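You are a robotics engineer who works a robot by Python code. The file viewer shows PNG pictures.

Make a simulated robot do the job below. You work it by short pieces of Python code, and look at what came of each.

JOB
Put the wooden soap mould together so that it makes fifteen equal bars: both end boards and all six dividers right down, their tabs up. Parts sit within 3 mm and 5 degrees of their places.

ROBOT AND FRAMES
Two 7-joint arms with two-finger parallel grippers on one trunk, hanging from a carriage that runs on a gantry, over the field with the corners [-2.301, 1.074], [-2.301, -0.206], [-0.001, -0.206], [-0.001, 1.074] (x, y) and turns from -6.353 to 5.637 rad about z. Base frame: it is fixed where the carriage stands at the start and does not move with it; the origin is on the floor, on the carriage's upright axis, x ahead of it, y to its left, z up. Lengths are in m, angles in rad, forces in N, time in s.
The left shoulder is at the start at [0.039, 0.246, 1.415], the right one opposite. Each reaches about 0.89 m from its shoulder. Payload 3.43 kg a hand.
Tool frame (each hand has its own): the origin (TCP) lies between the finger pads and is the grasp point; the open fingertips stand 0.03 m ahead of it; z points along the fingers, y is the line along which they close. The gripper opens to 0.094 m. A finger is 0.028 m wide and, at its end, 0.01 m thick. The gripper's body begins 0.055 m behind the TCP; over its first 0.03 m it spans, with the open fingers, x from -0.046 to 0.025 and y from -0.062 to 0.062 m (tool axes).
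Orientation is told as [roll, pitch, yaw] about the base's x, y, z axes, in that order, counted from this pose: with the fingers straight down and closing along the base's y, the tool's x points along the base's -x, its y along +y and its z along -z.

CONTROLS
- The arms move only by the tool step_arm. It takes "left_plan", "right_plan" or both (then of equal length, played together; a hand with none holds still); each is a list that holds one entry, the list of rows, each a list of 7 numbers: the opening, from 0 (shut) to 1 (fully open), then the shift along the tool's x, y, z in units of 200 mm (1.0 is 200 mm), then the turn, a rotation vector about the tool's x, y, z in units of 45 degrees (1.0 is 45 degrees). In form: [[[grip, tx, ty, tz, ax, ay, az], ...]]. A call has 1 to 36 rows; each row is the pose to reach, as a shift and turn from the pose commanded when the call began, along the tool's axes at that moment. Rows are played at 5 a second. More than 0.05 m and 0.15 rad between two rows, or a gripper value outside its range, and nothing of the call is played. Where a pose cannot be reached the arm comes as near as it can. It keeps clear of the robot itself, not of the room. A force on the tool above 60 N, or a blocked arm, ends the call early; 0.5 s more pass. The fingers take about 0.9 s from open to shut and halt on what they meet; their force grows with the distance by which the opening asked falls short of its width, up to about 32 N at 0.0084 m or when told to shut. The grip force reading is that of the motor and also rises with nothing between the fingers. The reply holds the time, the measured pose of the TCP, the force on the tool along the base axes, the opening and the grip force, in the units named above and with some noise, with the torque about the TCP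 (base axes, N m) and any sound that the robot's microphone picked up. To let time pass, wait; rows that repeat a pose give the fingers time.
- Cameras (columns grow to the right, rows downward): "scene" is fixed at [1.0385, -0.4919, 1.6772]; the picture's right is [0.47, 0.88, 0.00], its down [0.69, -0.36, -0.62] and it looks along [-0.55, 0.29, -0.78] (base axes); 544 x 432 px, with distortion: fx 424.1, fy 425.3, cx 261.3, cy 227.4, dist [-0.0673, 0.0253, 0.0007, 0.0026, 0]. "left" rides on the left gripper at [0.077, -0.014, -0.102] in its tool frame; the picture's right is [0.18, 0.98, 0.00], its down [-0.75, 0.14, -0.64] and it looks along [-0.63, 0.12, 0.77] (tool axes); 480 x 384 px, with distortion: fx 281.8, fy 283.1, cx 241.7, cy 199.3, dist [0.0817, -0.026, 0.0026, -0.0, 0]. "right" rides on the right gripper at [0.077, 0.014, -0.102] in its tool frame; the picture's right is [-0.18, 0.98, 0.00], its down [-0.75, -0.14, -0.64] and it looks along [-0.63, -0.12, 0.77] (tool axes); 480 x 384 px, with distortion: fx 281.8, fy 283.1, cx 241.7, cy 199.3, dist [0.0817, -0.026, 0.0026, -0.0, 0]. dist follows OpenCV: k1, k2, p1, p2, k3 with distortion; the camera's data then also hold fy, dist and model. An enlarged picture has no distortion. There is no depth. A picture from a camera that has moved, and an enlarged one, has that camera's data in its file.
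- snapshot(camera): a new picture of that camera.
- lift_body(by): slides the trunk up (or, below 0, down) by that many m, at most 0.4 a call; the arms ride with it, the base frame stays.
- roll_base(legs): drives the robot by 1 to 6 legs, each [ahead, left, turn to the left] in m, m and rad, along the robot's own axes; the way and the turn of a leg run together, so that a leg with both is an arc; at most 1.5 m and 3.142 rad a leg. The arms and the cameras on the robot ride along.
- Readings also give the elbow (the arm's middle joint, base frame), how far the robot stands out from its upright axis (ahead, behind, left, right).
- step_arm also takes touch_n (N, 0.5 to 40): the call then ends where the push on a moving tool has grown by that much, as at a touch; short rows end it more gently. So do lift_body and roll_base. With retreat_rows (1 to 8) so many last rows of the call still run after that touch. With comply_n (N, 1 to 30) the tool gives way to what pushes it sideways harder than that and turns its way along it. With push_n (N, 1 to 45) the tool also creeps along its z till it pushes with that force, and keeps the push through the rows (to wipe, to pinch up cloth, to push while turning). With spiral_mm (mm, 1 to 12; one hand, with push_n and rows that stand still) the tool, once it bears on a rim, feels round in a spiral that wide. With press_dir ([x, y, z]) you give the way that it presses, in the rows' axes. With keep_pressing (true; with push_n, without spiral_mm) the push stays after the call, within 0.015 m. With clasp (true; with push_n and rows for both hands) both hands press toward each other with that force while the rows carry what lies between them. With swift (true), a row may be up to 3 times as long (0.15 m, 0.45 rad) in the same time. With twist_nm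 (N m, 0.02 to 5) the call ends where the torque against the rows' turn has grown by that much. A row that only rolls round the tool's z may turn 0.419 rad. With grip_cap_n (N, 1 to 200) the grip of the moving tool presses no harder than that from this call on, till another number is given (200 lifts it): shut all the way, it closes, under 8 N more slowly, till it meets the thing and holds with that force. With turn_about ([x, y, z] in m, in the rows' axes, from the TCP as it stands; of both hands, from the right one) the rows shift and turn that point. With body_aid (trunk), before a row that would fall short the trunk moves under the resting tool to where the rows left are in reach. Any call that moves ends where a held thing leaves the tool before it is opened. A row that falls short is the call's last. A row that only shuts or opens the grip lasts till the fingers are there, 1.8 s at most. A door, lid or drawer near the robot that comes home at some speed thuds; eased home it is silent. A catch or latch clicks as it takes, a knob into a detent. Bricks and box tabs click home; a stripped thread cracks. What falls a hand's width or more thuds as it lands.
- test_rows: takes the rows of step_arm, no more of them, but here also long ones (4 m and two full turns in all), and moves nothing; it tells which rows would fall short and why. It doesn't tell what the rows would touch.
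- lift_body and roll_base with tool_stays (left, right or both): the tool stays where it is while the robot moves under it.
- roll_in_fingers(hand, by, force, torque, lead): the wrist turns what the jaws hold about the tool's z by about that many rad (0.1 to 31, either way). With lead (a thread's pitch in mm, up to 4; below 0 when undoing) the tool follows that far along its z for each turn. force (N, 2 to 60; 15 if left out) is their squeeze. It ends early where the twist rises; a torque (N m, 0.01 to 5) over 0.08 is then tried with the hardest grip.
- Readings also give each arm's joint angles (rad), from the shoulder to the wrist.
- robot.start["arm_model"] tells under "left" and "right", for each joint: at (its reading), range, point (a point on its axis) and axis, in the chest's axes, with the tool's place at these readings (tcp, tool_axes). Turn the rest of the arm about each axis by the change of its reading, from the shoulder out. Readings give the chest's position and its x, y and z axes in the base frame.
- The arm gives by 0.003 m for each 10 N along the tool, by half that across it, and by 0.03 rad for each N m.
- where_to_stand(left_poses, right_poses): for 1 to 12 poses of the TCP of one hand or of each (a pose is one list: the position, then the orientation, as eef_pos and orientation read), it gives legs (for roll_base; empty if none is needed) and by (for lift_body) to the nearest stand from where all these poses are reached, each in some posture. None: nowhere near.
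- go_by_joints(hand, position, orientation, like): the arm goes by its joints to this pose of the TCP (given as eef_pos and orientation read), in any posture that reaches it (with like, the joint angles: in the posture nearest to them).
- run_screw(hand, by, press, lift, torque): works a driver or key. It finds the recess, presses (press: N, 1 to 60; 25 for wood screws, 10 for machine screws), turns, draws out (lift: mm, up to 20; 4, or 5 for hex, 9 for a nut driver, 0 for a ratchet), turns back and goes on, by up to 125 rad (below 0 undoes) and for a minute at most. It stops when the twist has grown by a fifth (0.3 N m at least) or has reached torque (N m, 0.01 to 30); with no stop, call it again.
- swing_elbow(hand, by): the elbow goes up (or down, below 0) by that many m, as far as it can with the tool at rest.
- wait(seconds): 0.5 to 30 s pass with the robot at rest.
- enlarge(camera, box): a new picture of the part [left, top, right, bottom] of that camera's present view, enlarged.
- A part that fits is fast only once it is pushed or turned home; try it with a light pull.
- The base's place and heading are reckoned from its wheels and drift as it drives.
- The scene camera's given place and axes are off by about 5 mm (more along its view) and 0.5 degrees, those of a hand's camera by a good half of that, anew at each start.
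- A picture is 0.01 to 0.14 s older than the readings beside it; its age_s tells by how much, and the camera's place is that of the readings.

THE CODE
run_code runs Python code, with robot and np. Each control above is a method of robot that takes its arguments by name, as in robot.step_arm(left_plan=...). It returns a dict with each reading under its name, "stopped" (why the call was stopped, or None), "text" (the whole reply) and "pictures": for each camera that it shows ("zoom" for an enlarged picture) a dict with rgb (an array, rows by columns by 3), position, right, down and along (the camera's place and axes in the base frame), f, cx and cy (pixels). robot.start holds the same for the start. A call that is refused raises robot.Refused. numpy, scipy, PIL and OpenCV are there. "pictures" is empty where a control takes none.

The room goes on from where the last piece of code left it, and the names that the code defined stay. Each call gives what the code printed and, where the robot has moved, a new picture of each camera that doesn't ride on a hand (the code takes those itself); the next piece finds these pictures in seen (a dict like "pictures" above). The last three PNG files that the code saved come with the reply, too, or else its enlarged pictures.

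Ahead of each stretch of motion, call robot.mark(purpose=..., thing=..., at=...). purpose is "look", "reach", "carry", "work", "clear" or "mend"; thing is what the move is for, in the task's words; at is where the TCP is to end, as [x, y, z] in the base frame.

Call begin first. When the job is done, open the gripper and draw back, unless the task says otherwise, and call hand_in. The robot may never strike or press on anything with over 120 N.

Request:
begin()

```text
The code runs in /workdir/runs/start0.
time_s: 0.0
left_eef_pos: [0.6409, -0.0084, 1.2111]
left_orientation: [0.001, 0.0, -0.001]
left_force: [-1.0, 0.8, 0.3]
left_moment: [0.04, -0.01, 0.0]
left_gripper_width: 0.094
left_finger_force: 0.0
left_joint angles: [1.037, -0.354, -0.173, 0.925, -0.063, -1.998, 0.449]
left_elbow: [0.3273, 0.1224, 1.2777]
right_eef_pos: [0.4421, -0.433, 1.2251]
right_orientation: [0.0, 0.0, 0.0]
right_force: [0.3, 1.0, -0.9]
right_moment: [0.02, -0.04, -0.02]
right_gripper_width: 0.0938
right_finger_force: 0.0
right_joint angles: [-0.527, 2.232, 0.332, 1.876, -1.108, 0.445, 2.269]
right_elbow: [0.1726, -0.5062, 1.5869]
trunk travel left (down, up): [-0.568, 0.213]
robot x, y, heading: [0.0028, -0.0008, -0.004]
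stands out: [0.694, 0.094, 0.32, 0.59]
chest position: [-0.0019, 0.0008, 1.4142]
chest axes: [[1.0, 0.0, 0.0], [0.0, 1.0, 0.0], [0.0, 0.0, 1.0]]
at 0 s; pictures: scene
```

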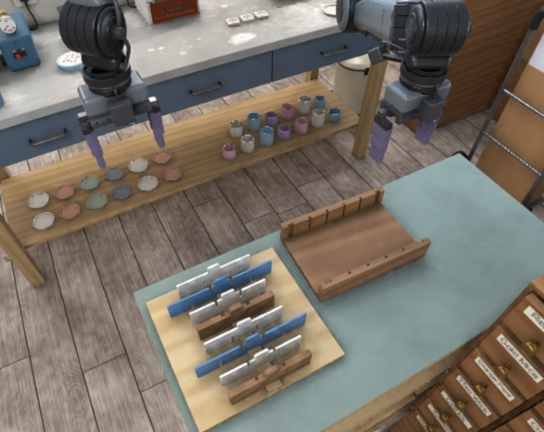

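```python
import numpy as np, cv2
from PIL import Image
print({k:(v if k not in('pictures','arm_model') else None) for k,v in robot.start.items()})
print(robot.start['arm_model'])
def save(p,name):
    Image.fromarray(p['rgb']).save(name)
z=robot.enlarge(camera='scene',box=[140,230,350,432]); 
print({k:v for k,v in z['pictures']['zoom'].items() if k!='rgb'}, z['pictures']['zoom']['rgb'].shape)
Z1=z['pictures']['zoom']; save(Z1,'z1.png')
z=robot.enlarge(camera='scene',box=[270,170,440,310]); Z2=z['pictures']['zoom']; save(Z2,'z2.png')
l=robot.snapshot(camera='left')['pictures']['left']; r=robot.snapshot(camera='right')['pictures']['right']
save({'rgb':np.hstack([l['rgb'],r['rgb']])},'lr.png')
print({k:v for k,v in l.items() if k!='rgb'})
```

```text
{'stopped': None, 'text': 'time_s: 0.0\nleft_eef_pos: [0.6409, -0.0084, 1.2111]\nleft_orientation: [0.001, 0.0, -0.001]\nleft_force: [-1.0, 0.8, 0.3]\nleft_moment: [0.04, -0.01, 0.0]\nleft_gripper_width: 0.094\nleft_finger_force: 0.0\nleft_joint angles: [1.037, -0.354, -0.173, 0.925, -0.063, -1.998, 0.449]\nleft_elbow: [0.3273, 0.1224, 1.2777]\nright_eef_pos: [0.4421, -0.433, 1.2251]\nright_orientation: [0.0, 0.0, 0.0]\nright_force: [0.3, 1.0, -0.9]\nright_moment: [0.02, -0.04, -0.02]\nright_gripper_width: 0.0938\nright_finger_force: 0.0\nright_joint angles: [-0.527, 2.232, 0.332, 1.876, -1.108, 0.445, 2.269]\nright_elbow: [0.1726, -0.5062, 1.5869]\ntrunk travel left (down, up): [-0.568, 0.213]\nrobot x, y, heading: [0.0028, -0.0008, -0.004]\nstands out: [0.694, 0.094, 0.32, 0.59]\nchest position: [-0.0019, 0.0008, 1.4142]\nchest axes: [[1.0, 0.0, 0.0], [0.0, 1.0, 0.0], [0.0, 0.0, 1.0]]', 'time_s': 0.0, 'left_eef_pos': [0.6409, -0.0084, 1.2111], 'left_orientation': [0.001, 0.0, -0.001], 'left_force': [-1.0, 0.8, 0.3], 'left_moment':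 [0.04, -0.01, 0.0], 'left_gripper_width': 0.094, 'left_finger_force': 0.0, 'left_joint angles': [1.037, -0.354, -0.173, 0.925, -0.063, -1.998, 0.449], 'left_elbow': [0.3273, 0.1224, 1.2777], 'right_eef_pos': [0.4421, -0.433, 1.2251], 'right_orientation': [0.0, 0.0, 0.0], 'right_force': [0.3, 1.0, -0.9], 'right_moment': [0.02, -0.04, -0.02], 'right_gripper_width': 0.0938, 'right_finger_force': 0.0, 'right_joint angles': [-0.527, 2.232, 0.332, 1.876, -1.108, 0.445, 2.269], 'right_elbow': [0.1726, -0.5062, 1.5869], 'trunk travel left (down, up)': [-0.568, 0.213], 'robot x, y, heading': [0.0028, -0.0008, -0.004], 'stands out': [0.694, 0.094, 0.32, 0.59], 'chest position': [-0.0019, 0.0008, 1.4142], 'chest axes': [[1.0, 0.0, 0.0], [0.0, 1.0, 0.0], [0.0, 0.0, 1.0]], 'pictures': None, 'arm_model': None}
{'left': {'at': [1.03655, -0.35395, -0.17296, 0.92572, -0.06283, -1.99893, 0.44907], 'range': [[-1.15192, 2.96706], [-0.40143, 2.56563], [-2.56563, 2.56563], [0.03491, 2.51327], [-1.46608, 1.46608], [-2.00713, 2.00713], [-3.00197, 3.00197]], 'point': [[0.04, 0.1732, 0.0], [0.04, 0.2462, 0.0], [0.1221, 0.2109, -0.0485], [0.3276, 0.1237, -0.1343], [0.5785, 0.0225, -0.0454], [0.6426, -0.0083, -0.0129], [0.6426, -0.0083, -0.0679]], 'axis': [[0.0, -1.0, 0.0], [0.5091, 0.0, 0.8607], [-0.8073, 0.3467, 0.4776], [-0.3815, -0.924, 0.0258], [-0.3744, 0.18, 0.9096], [-0.4339, -0.9009, -0.0003], [-0.0004, -0.0002, 1.0]], 'slides': [False, False, False, False, False, False, False], 'tcp': [0.6426, -0.0083, -0.2029], 'tool_axes': [[-1.0, -0.0003, -0.0004], [-0.0003, 1.0, 0.0002], [0.0004, 0.0002, -1.0]]}, 'right': {'at': [-0.52691, 2.23297, 0.33126, 1.87675, -1.10916, 0.44488, 2.2684], 'range': [[-1.15192, 2.96706], [-0.40143, 2.56563], [-2.56563, 2.56563], [0.03491, 2.51327], [-1.46608, 1.46608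], [-2.00713, 2.00713], [-3.00197, 3.00197]], 'point': [[0.04, -0.1732, 0.0], [0.04, -0.2462, 0.0], [0.0714, -0.3263, 0.054], [0.1743, -0.5071, 0.1722], [0.4215, -0.4075, 0.0718], [0.4432, -0.4333, 0.0012], [0.4432, -0.4333, -0.0538]], 'axis': [[0.0, -1.0, 0.0], [-0.8644, 0.0, 0.5029], [0.3092, -0.7886, 0.5315], [0.0939, 0.5815, 0.8081], [0.5798, -0.6918, 0.4304], [0.7664, 0.6424, 0.0], [0.0, 0.0, -1.0]], 'slides': [False, False, False, False, False, False, False], 'tcp': [0.4432, -0.4333, -0.1888], 'tool_axes': [[-1.0, 0.0, 0.0], [0.0, 1.0, 0.0], [0.0, 0.0, -1.0]]}}
{'position': array([ 1.0385, -0.4919,  1.6772]), 'right': array([0.4671, 0.8842, 0.    ]), 'down': array([ 0.6906, -0.3648, -0.6245]), 'along': array([-0.5522,  0.2917, -0.781 ]), 'f': 897.9, 'cx': 308.4, 'cy': -5.5, 'age_s': 0.066} (435, 544, 3)
{'position': array([ 0.5633, -0.0223,  1.3134]), 'right': array([-0.1838,  0.983 , -0.0011]), 'down': array([0.7538, 0.1417, 0.6417]), 'along': array([ 0.6309,  0.1171, -0.767 ]), 'f': 281.8, 'cx': 241.7, 'cy': 199.3, 'fy': 283.1, 'dist': array([ 0.0817, -0.026 ,  0.0026, -0.    ,  0.    ]), 'model': 'radial', 'age_s': 0.03}
at 0 s; pictures: z1.png, z2.png, lr.png
```

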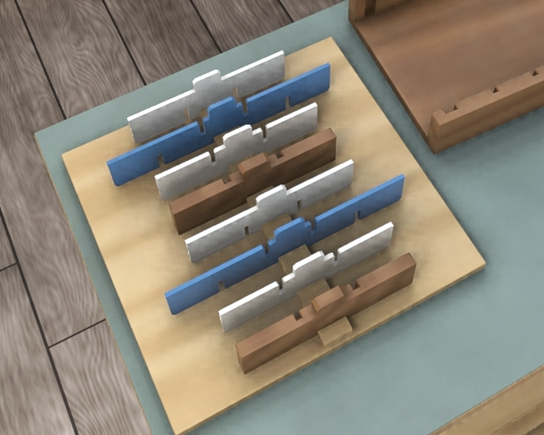

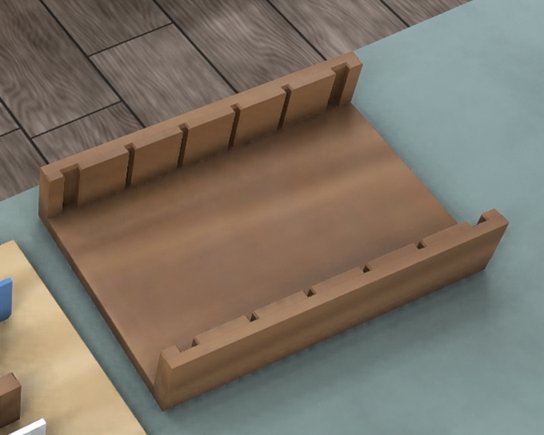

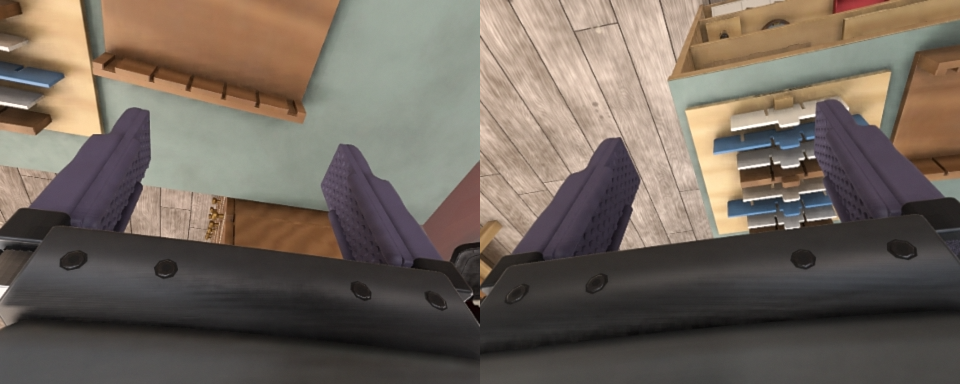

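```python
def zoom(cam,box,name,up=2):
    p=robot.enlarge(camera=cam,box=box)['pictures']['zoom']
    im=cv2.resize(p['rgb'],None,fx=up,fy=up,interpolation=cv2.INTER_CUBIC)
    Image.fromarray(im).save(name); return p
Za=zoom('scene',[160,245,290,345],'za.png')
Zb=zoom('scene',[190,305,320,410],'zb.png')
Zc=zoom('right',[220,80,390,240],'zc.png')
```

```text
at 0 s; pictures: za.png, zb.png, zc.png
```

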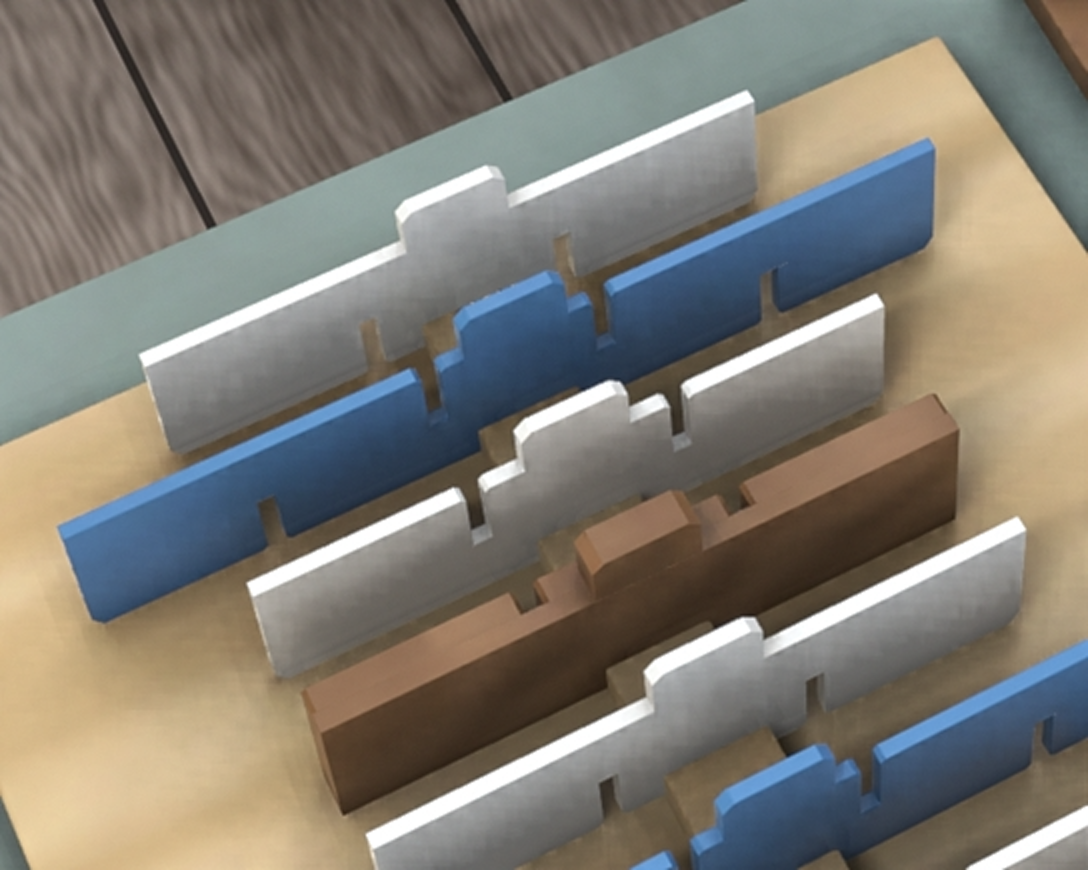

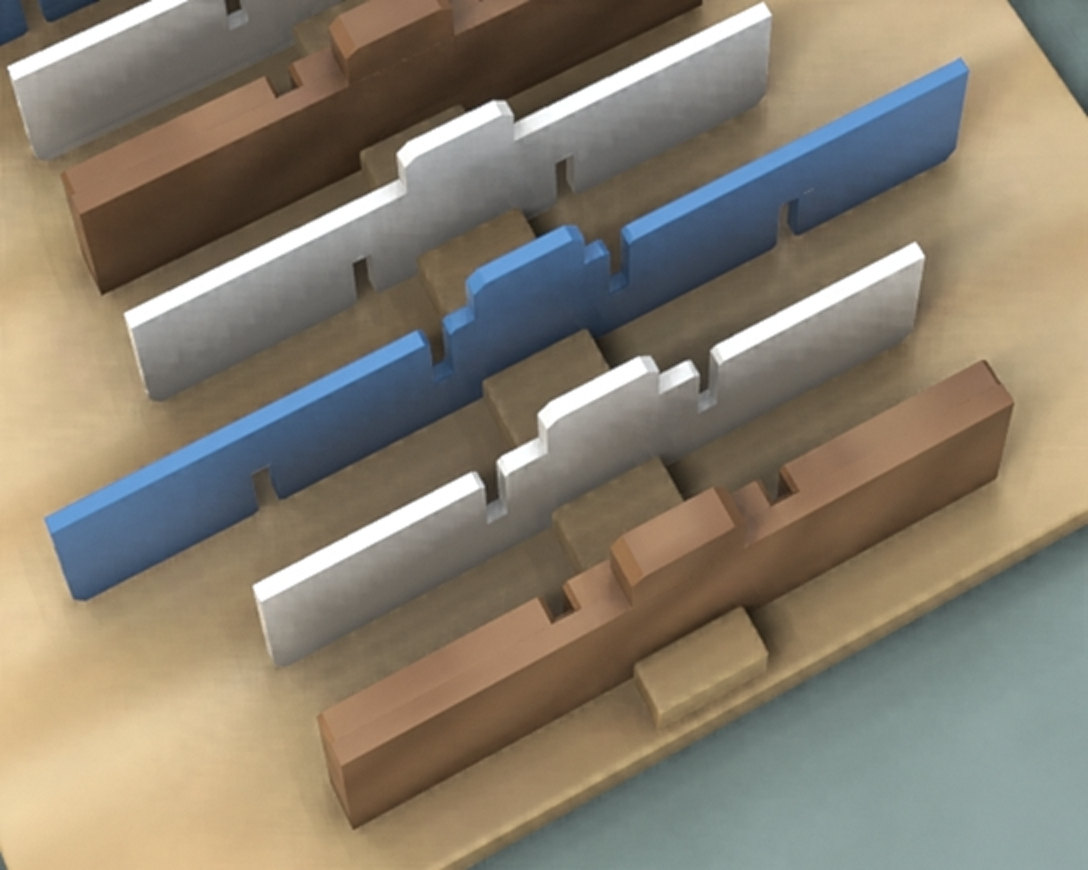

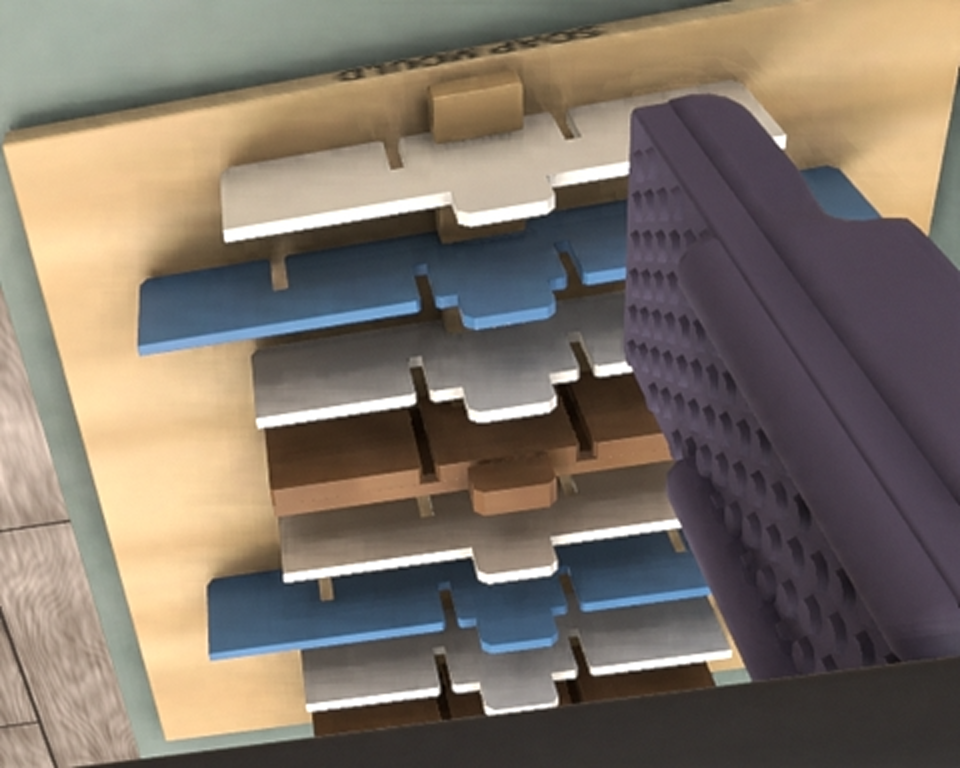

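```python
def proj(p,X):
    X=np.atleast_2d(X).astype(float)-p['position']
    x=X@p['right'];y=X@p['down'];z=X@p['along']
    x=x/z;y=y/z
    if 'dist' in p and p.get('dist') is not None:
        k1,k2,p1,p2,k3=p['dist'];r2=x*x+y*y;d=1+k1*r2+k2*r2**2+k3*r2**3
        x,y=x*d+2*p1*x*y+p2*(r2+2*x*x),y*d+p1*(r2+2*y*y)+2*p2*x*y
    return np.c_[p['f']*x+p['cx'],p.get('fy',p['f'])*y+p['cy']]
def ray(p,uv):
    uv=np.array(uv,float)
    if 'dist' in p and p.get('dist') is not None:
        K=np.array([[p['f'],0,p['cx']],[0,p.get('fy',p['f']),p['cy']],[0,0,1]])
        x,y=cv2.undistortPoints(uv.reshape(1,1,2),K,np.array(p['dist'],float)).ravel()
    else:
        x=(uv[0]-p['cx'])/p['f'];y=(uv[1]-p['cy'])/p.get('fy',p['f'])
    d=x*p['right']+y*p['down']+p['along'];return d/np.linalg.norm(d)
def atz(p,uv,z):
    d=ray(p,uv);return p['position']+d*(z-p['position'][2])/d[2]
def tri(obs):
    A=np.zeros((3,3));b=np.zeros(3)
    for p,uv in obs:
        d=ray(p,uv);M=np.eye(3)-np.outer(d,d);A+=M;b+=M@p['position']
    X=np.linalg.solve(A,b)
    return X,[np.linalg.norm(np.cross(X-p['position'],ray(p,uv))) for p,uv in obs]
def u2(uv,up=2): return (np.array(uv,float)+0.5)/up-0.5
Ma=zoom('scene',[275,180,395,275],'ma.png')
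Mb=zoom('scene',[310,220,440,315],'mb.png')
Mc=zoom('left',[80,0,320,150],'mc.png')
for p in (Ma,Mb,Mc): print({k:v for k,v in p.items() if k!='rgb'},p['rgb'].shape)
```

```text
{'position': array([ 1.0385, -0.4919,  1.6772]), 'right': array([0.4671, 0.8842, 0.    ]), 'down': array([ 0.6906, -0.3648, -0.6245]), 'along': array([-0.5522,  0.2917, -0.781 ]), 'f': 1912.2, 'cx': -61.7, 'cy': 217.3, 'age_s': 0.066} (435, 544, 3)
{'position': array([ 1.0385, -0.4919,  1.6772]), 'right': array([0.4671, 0.8842, 0.    ]), 'down': array([ 0.6906, -0.3648, -0.6245]), 'along': array([-0.5522,  0.2917, -0.781 ]), 'f': 1750.8, 'cx': -201.2, 'cy': 50.8, 'age_s': 0.066} (435, 544, 3)
{'position': array([ 0.5633, -0.0223,  1.3134]), 'right': array([-0.1838,  0.983 , -0.0011]), 'down': array([0.7538, 0.1417, 0.6417]), 'along': array([ 0.6309,  0.1171, -0.767 ]), 'f': 574.2, 'cx': 321.6, 'cy': 395.7, 'age_s': 0.03} (384, 480, 3)
at 0 s; pictures: ma.png, mb.png, mc.png
```

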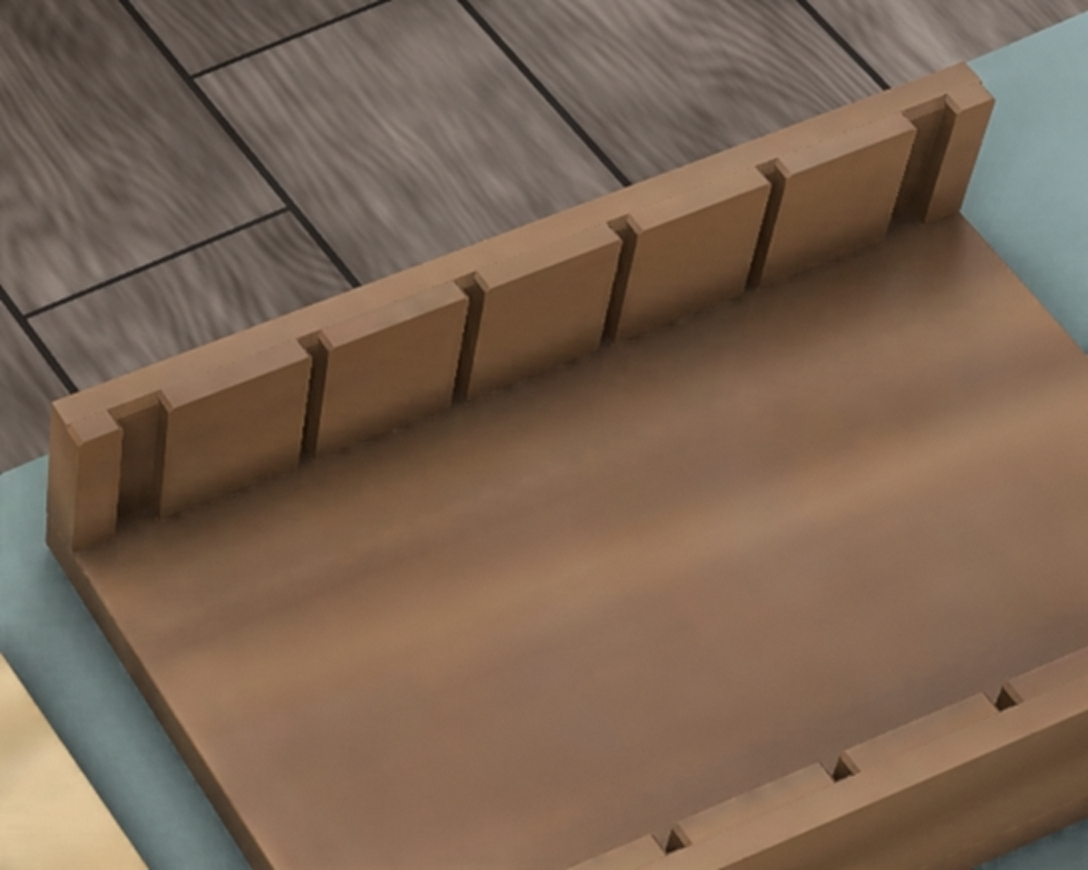

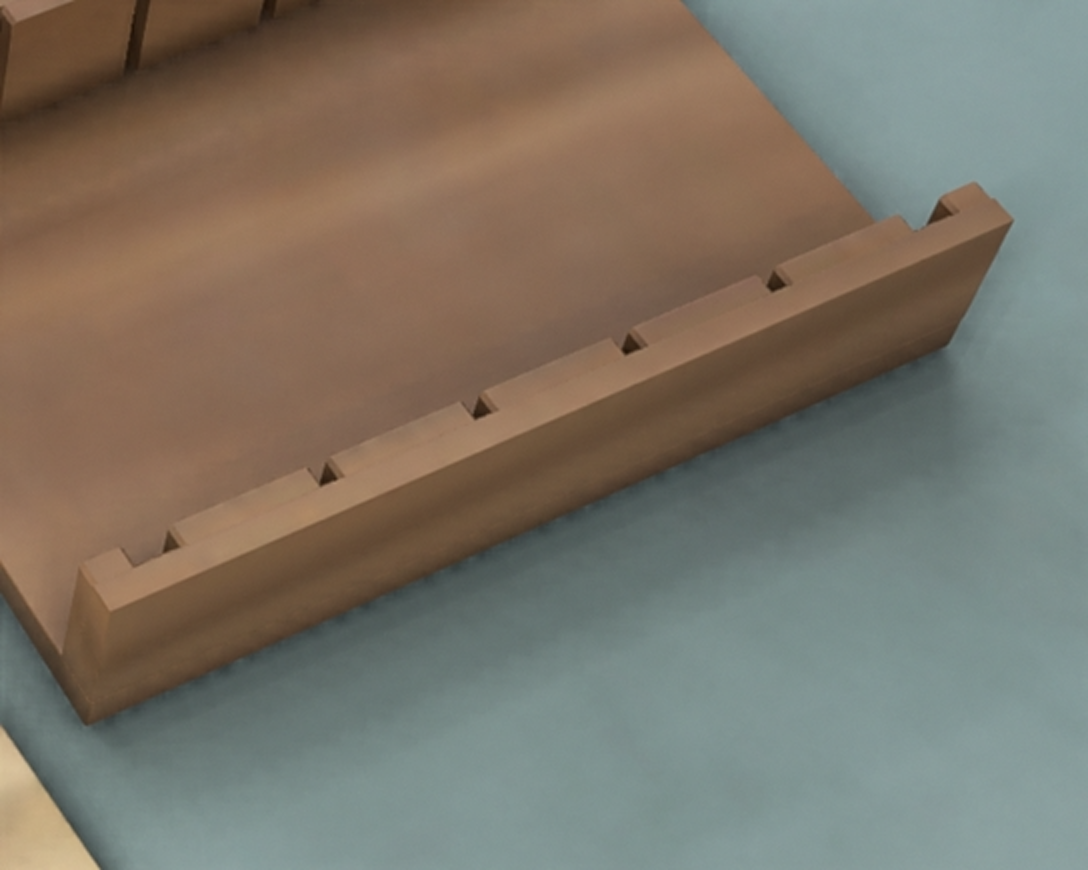

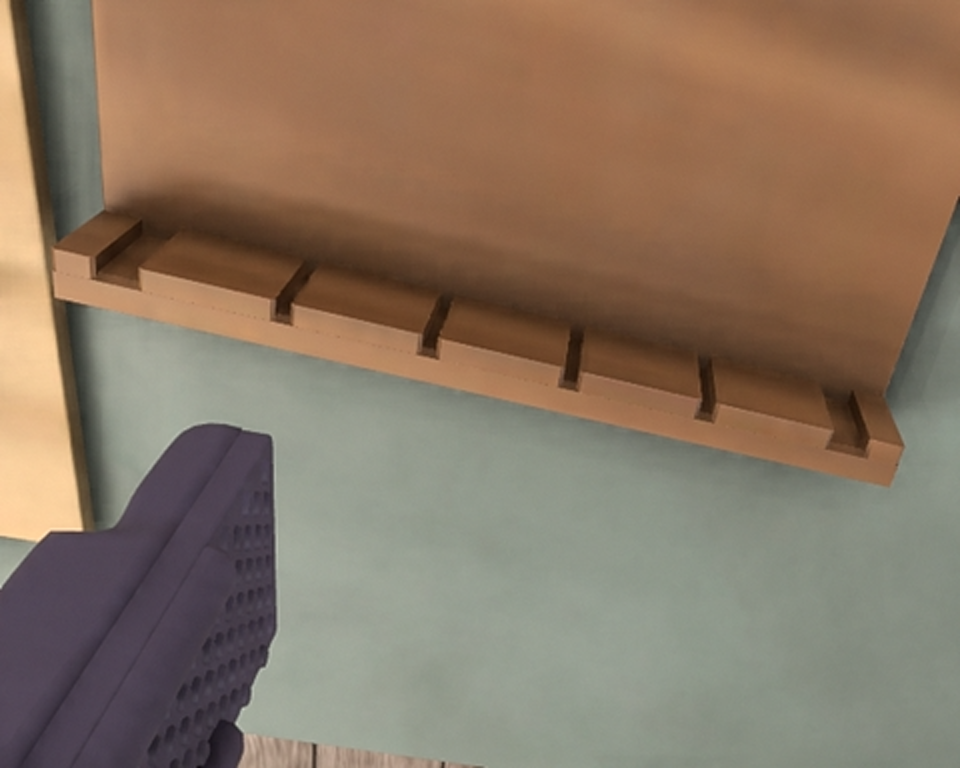

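```python
np.set_printoptions(precision=4,suppress=True)
for a,b in [((109,610),(54,297)),((1013,221),(890,486)),((80,566),(54,249)),((976,182),(903,446)),((63,652),(104,209))]:
    print(tri([(Mb,u2(a)),(Mc,u2(b))]))
print('rack')
for a,b in [((141,356),(225,240)),((753,94),(785,144)),((60,528),(140,354)),((249,587),(258,426)),((305,692),(273,493)),((324,730),(276,516))]:
    print(tri([(Za,u2(a)),(Zc,u2(b))]))
for a,b in [((127,316),(284,581)),((47,521),(211,657)),((255,591),(307,708))]:
    print(tri([(Zb,u2(a)),(Zc,u2(b))]))
Md=zoom('right',[400,30,480,190],'md.png')
Fa=zoom('scene',[70,90,180,180],'fa.png')
Fb=zoom('scene',[355,85,455,170],'fb.png')
```

```text
(array([ 0.7101, -0.1819,  0.9371]), [np.float64(0.0033124015167506106), np.float64(0.003312401516750644)])
(array([0.7227, 0.0968, 0.9331]), [np.float64(0.0015993028846385871), np.float64(0.0015993028846384527)])
(array([ 0.6958, -0.1806,  0.9357]), [np.float64(0.003159448716198523), np.float64(0.003159448716198572)])
(array([0.708 , 0.0968, 0.933 ]), [np.float64(0.0018857011498653019), np.float64(0.0018857011498651663)])
(array([ 0.695 , -0.1803,  0.8924]), [np.float64(0.0037243489250602404), np.float64(0.0037243489250601727)])
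rack
(array([ 0.562 , -0.4393,  0.9282]), [np.float64(0.0021043030798722547), np.float64(0.0021043030798721684)])
(array([ 0.5622, -0.2693,  0.9275]), [np.float64(0.0006355987835492654), np.float64(0.0006355987835491665)])
(array([ 0.5975, -0.4735,  0.9287]), [np.float64(0.002593154647674542), np.float64(0.002593154647674498)])
(array([ 0.6331, -0.4393,  0.9289]), [np.float64(0.0021899142872822026), np.float64(0.002189914287282184)])
(array([ 0.6635, -0.438 ,  0.9281]), [np.float64(0.0024441276947707994), np.float64(0.002444127694770822)])
(array([ 0.6742, -0.438 ,  0.9281]), [np.float64(0.0027735908963787623), np.float64(0.00277359089637888)])
(array([ 0.7038, -0.4392,  0.9306]), [np.float64(0.0027829790721063787), np.float64(0.0027829790721064676)])
(array([ 0.7386, -0.4732,  0.9297]), [np.float64(0.0029046313715205604), np.float64(0.002904631371520401)])
(array([ 0.7742, -0.4392,  0.9301]), [np.float64(0.0028042043012521723), np.float64(0.0028042043012521892)])
at 0 s; pictures: md.png, fa.png, fb.png
```

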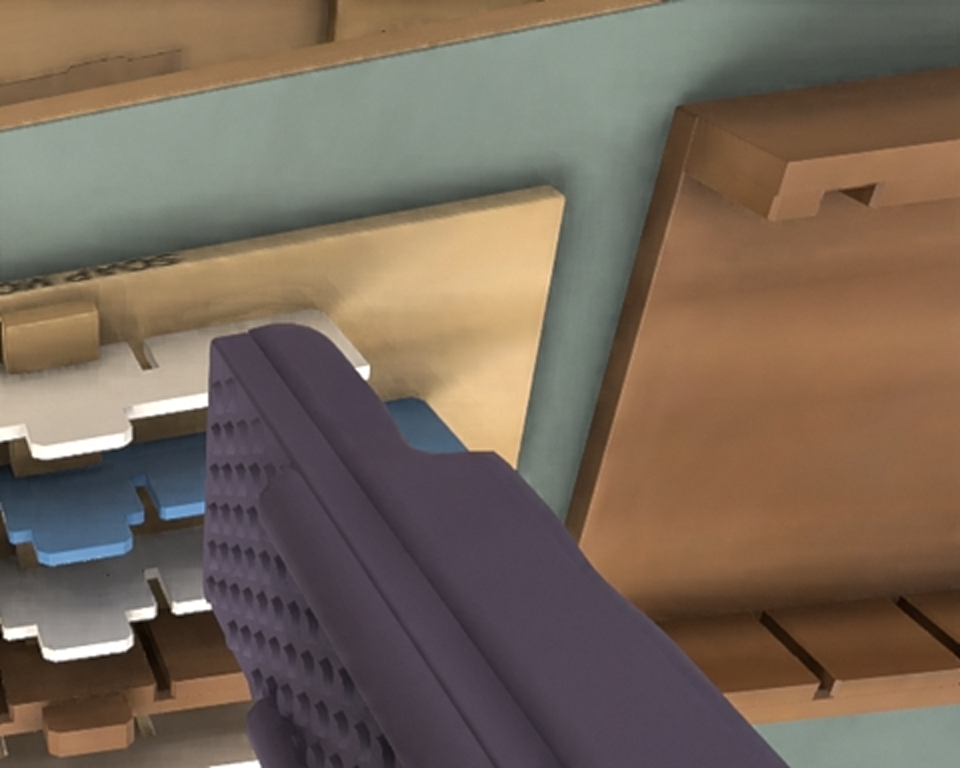

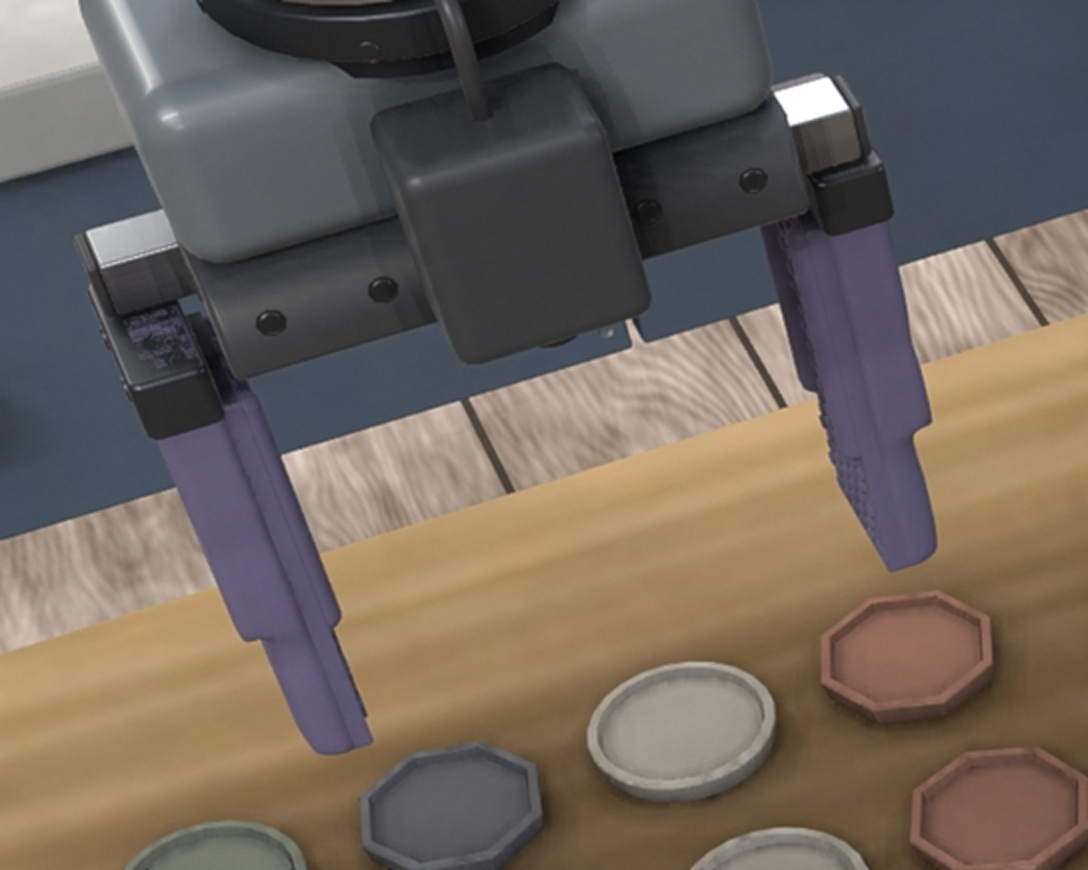

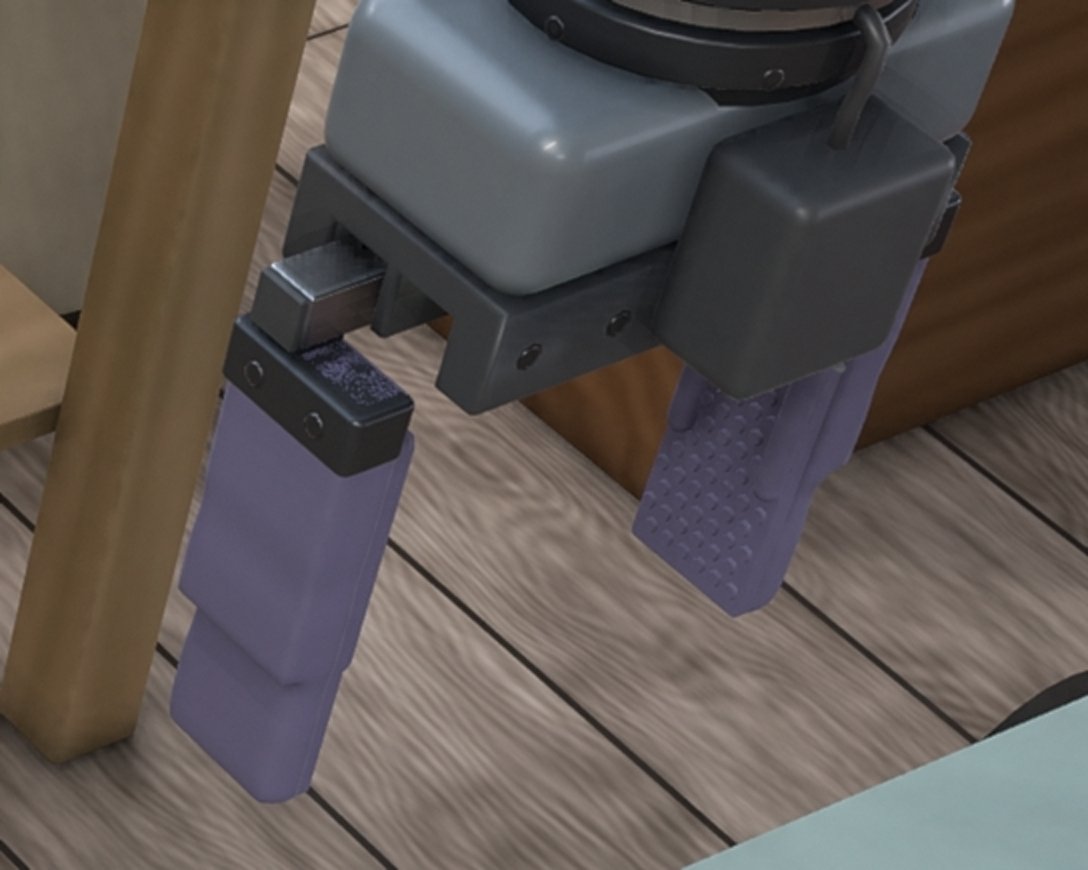

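```python
from scipy.spatial.transform import Rotation as Rot
R0=np.diag([-1.,1,-1])
def Rof(o): return Rot.from_euler('xyz',o).as_matrix()@R0
S=robot.start
def pose(r,h): return np.array(r[h+'_eef_pos']),Rof(r[h+'_orientation'])
def tips(r,h,w=0.014):
    p,R=pose(r,h);g=r[h+'_gripper_width']/2
    return np.array([p+R@np.array([sx*w,sy*g,0.03]) for sx in(1,-1) for sy in (1,-1)])
def show(p,name,pts=(),lines=(),up=2,lab=True):
    im=cv2.resize(p['rgb'],None,fx=up,fy=up,interpolation=cv2.INTER_CUBIC).copy()
    for i,X in enumerate(pts):
        u=(proj(p,X)[0]+0.5)*up-0.5
        if np.abs(u).max()<5000:
            cv2.circle(im,(int(u[0]*16),int(u[1]*16)),48,(255,0,0),1,cv2.LINE_AA,4)
            if lab: cv2.putText(im,str(i),(int(u[0])+5,int(u[1])-5),0,0.5,(255,255,0),1)
    for a,b in lines:
        u=(proj(p,np.array([a,b]))+0.5)*up-0.5
        if np.abs(u).max()<20000: cv2.line(im,tuple((u[0]*16).astype(int).tolist()),tuple((u[1]*16).astype(int).tolist()),(0,255,0),1,cv2.LINE_AA,4)
    Image.fromarray(im).save(name); return im
Rf=zoom('right',[90,70,400,260],'rf.png')
Lf=zoom('left',[90,70,400,260],'lf.png')
show(Rf,'rf.png',tips(S,'right'));show(Lf,'lf.png',tips(S,'left'))
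print(proj(Fa,tips(S,'right'))*2+.5,proj(Fb,tips(S,'left'))*2+.5)
print(proj(Rf,tips(S,'right'))*2+.5,proj(Lf,tips(S,'left'))*2+.5)
```

```text
[[823.204  465.8602]
 [323.5464 623.4106]
 [872.912  553.4394]
 [364.182  717.8772]] [[616.7153 520.3312]
 [198.2995 681.9433]
 [721.2867 610.0159]
 [297.8913 778.4372]]
[[757.1242 218.2018]
 [184.0735 317.3778]
 [753.9399 369.9602]
 [241.872  448.6076]] [[760.1777 320.9245]
 [185.2838 220.332 ]
 [701.684  451.9795]
 [187.9921 372.0924]]
at 0 s; pictures: rf.png, lf.png
```

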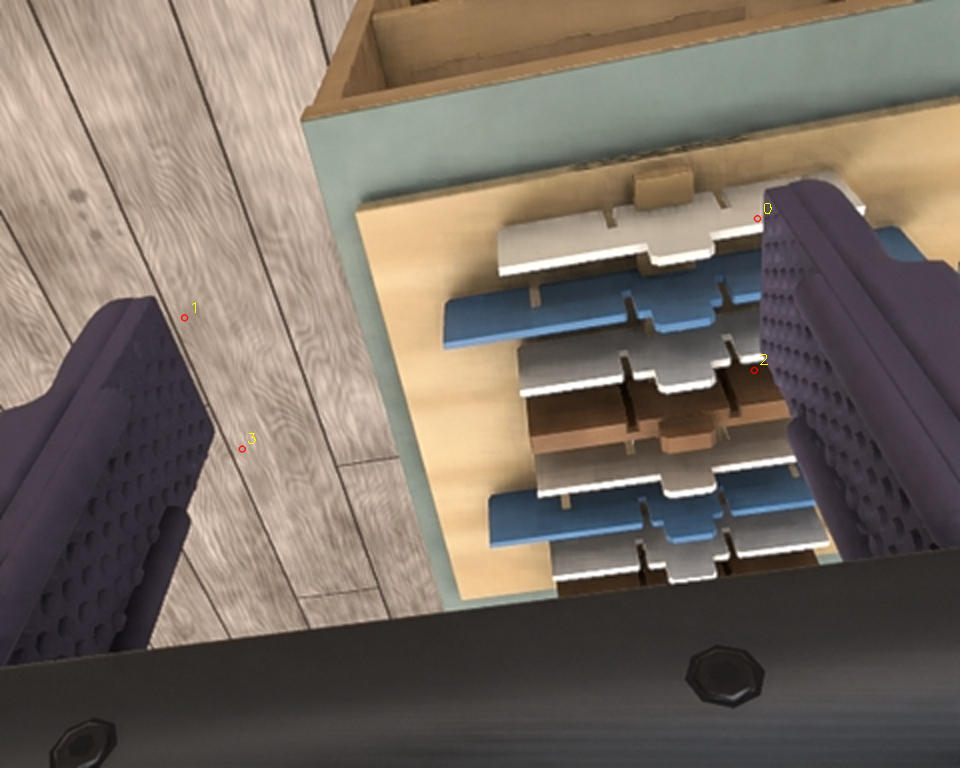

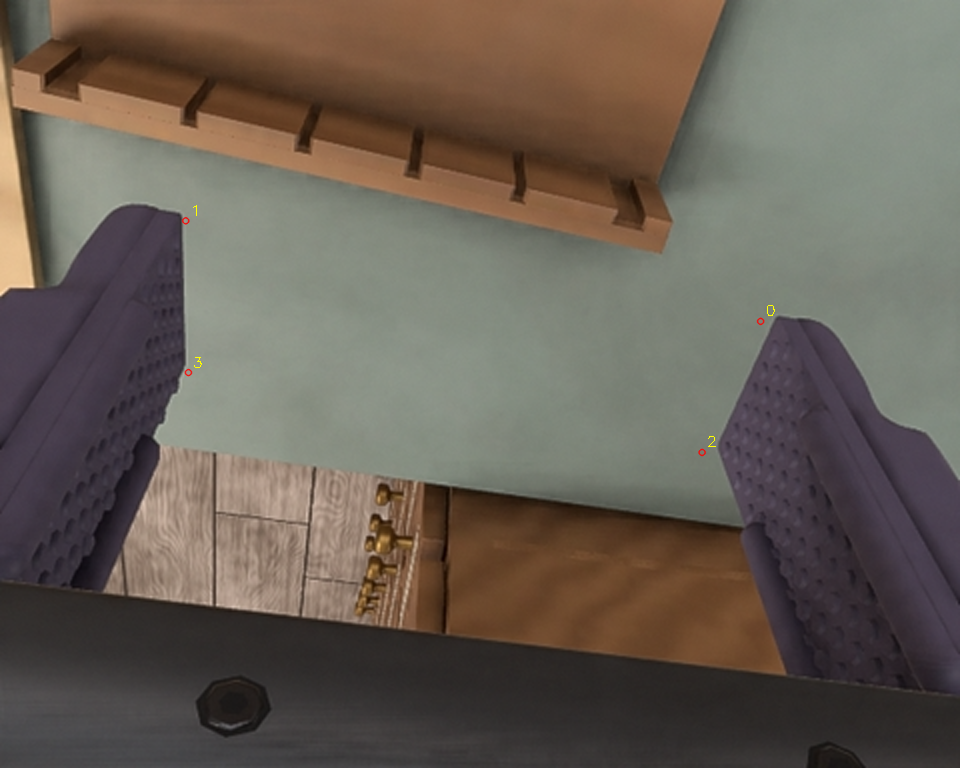

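```python
import time,pickle
def mosaic(cam,box,sc=6):
    W,H=(544,432) if cam=='scene' else (480,384)
    tw,th=W/sc,H/sc
    nx=max(1,int(np.ceil((box[2]-box[0]-tw*0.12)/(tw*0.88))));ny=max(1,int(np.ceil((box[3]-box[1]-th*0.12)/(th*0.88))))
    xs=np.linspace(box[0],max(box[0],box[2]-tw),nx);ys=np.linspace(box[1],max(box[1],box[3]-th),ny)
    T=[robot.enlarge(camera=cam,box=[int(x),int(y),min(W,int(x+tw)),min(H,int(y+th))])['pictures']['zoom'] for y in ys for x in xs]
    f=float(np.median([t['f'] for t in T]))
    x0=min(-t['cx']/t['f'] for t in T);x1=max((t['rgb'].shape[1]-t['cx'])/t['f'] for t in T)
    y0=min(-t['cy']/t['f'] for t in T);y1=max((t['rgb'].shape[0]-t['cy'])/t['f'] for t in T)
    w,h=int((x1-x0)*f),int((y1-y0)*f);cx,cy=-x0*f,-y0*f
    acc=np.zeros((h,w,3),np.float32);wt=np.zeros((h,w),np.float32)
    for t in T:
        s=f/t['f'];M=np.array([[s,0,cx-s*t['cx']],[0,s,cy-s*t['cy']]])
        hh,ww=t['rgb'].shape[:2]
        m=np.minimum.outer(np.minimum(np.arange(hh),np.arange(hh)[::-1]),np.minimum(np.arange(ww),np.arange(ww)[::-1])).astype(np.float32);m=np.clip(m-2,0,30)
        mm=cv2.warpAffine(m,M,(w,h));acc+=cv2.warpAffine(t['rgb'].astype(np.float32),M,(w,h),flags=cv2.INTER_CUBIC,borderMode=cv2.BORDER_REPLICATE)*mm[...,None];wt+=mm
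    p=dict(position=np.mean([t['position'] for t in T],0),right=np.mean([t['right'] for t in T],0),down=np.mean([t['down'] for t in T],0),along=np.mean([t['along'] for t in T],0),f=f,cx=cx,cy=cy,cam=cam)
    p['rgb']=np.clip(acc/np.maximum(wt,1e-6)[...,None],0,255).astype(np.uint8);p['valid']=wt>1
    p['spread']=np.std([t['position'] for t in T],0)
    return p
t0=time.time()
SM=mosaic('scene',[270,175,440,310]);print(SM['rgb'].shape,time.time()-t0)
SR=mosaic('scene',[155,245,325,410]);print(SR['rgb'].shape,time.time()-t0)
RM=mosaic('right',[200,30,480,240],4);print(RM['rgb'].shape,RM['spread'],time.time()-t0)
save(SM,'sm.png');save(SR,'sr.png');save(RM,'rm.png')
```

```text
(818, 1022, 3) 4.09267783164978
(997, 1028, 3) 10.016974210739136
(840, 1109, 3) [0. 0. 0.] 17.820489645004272
at 0 s; pictures: sm.png, sr.png, rm.png
```

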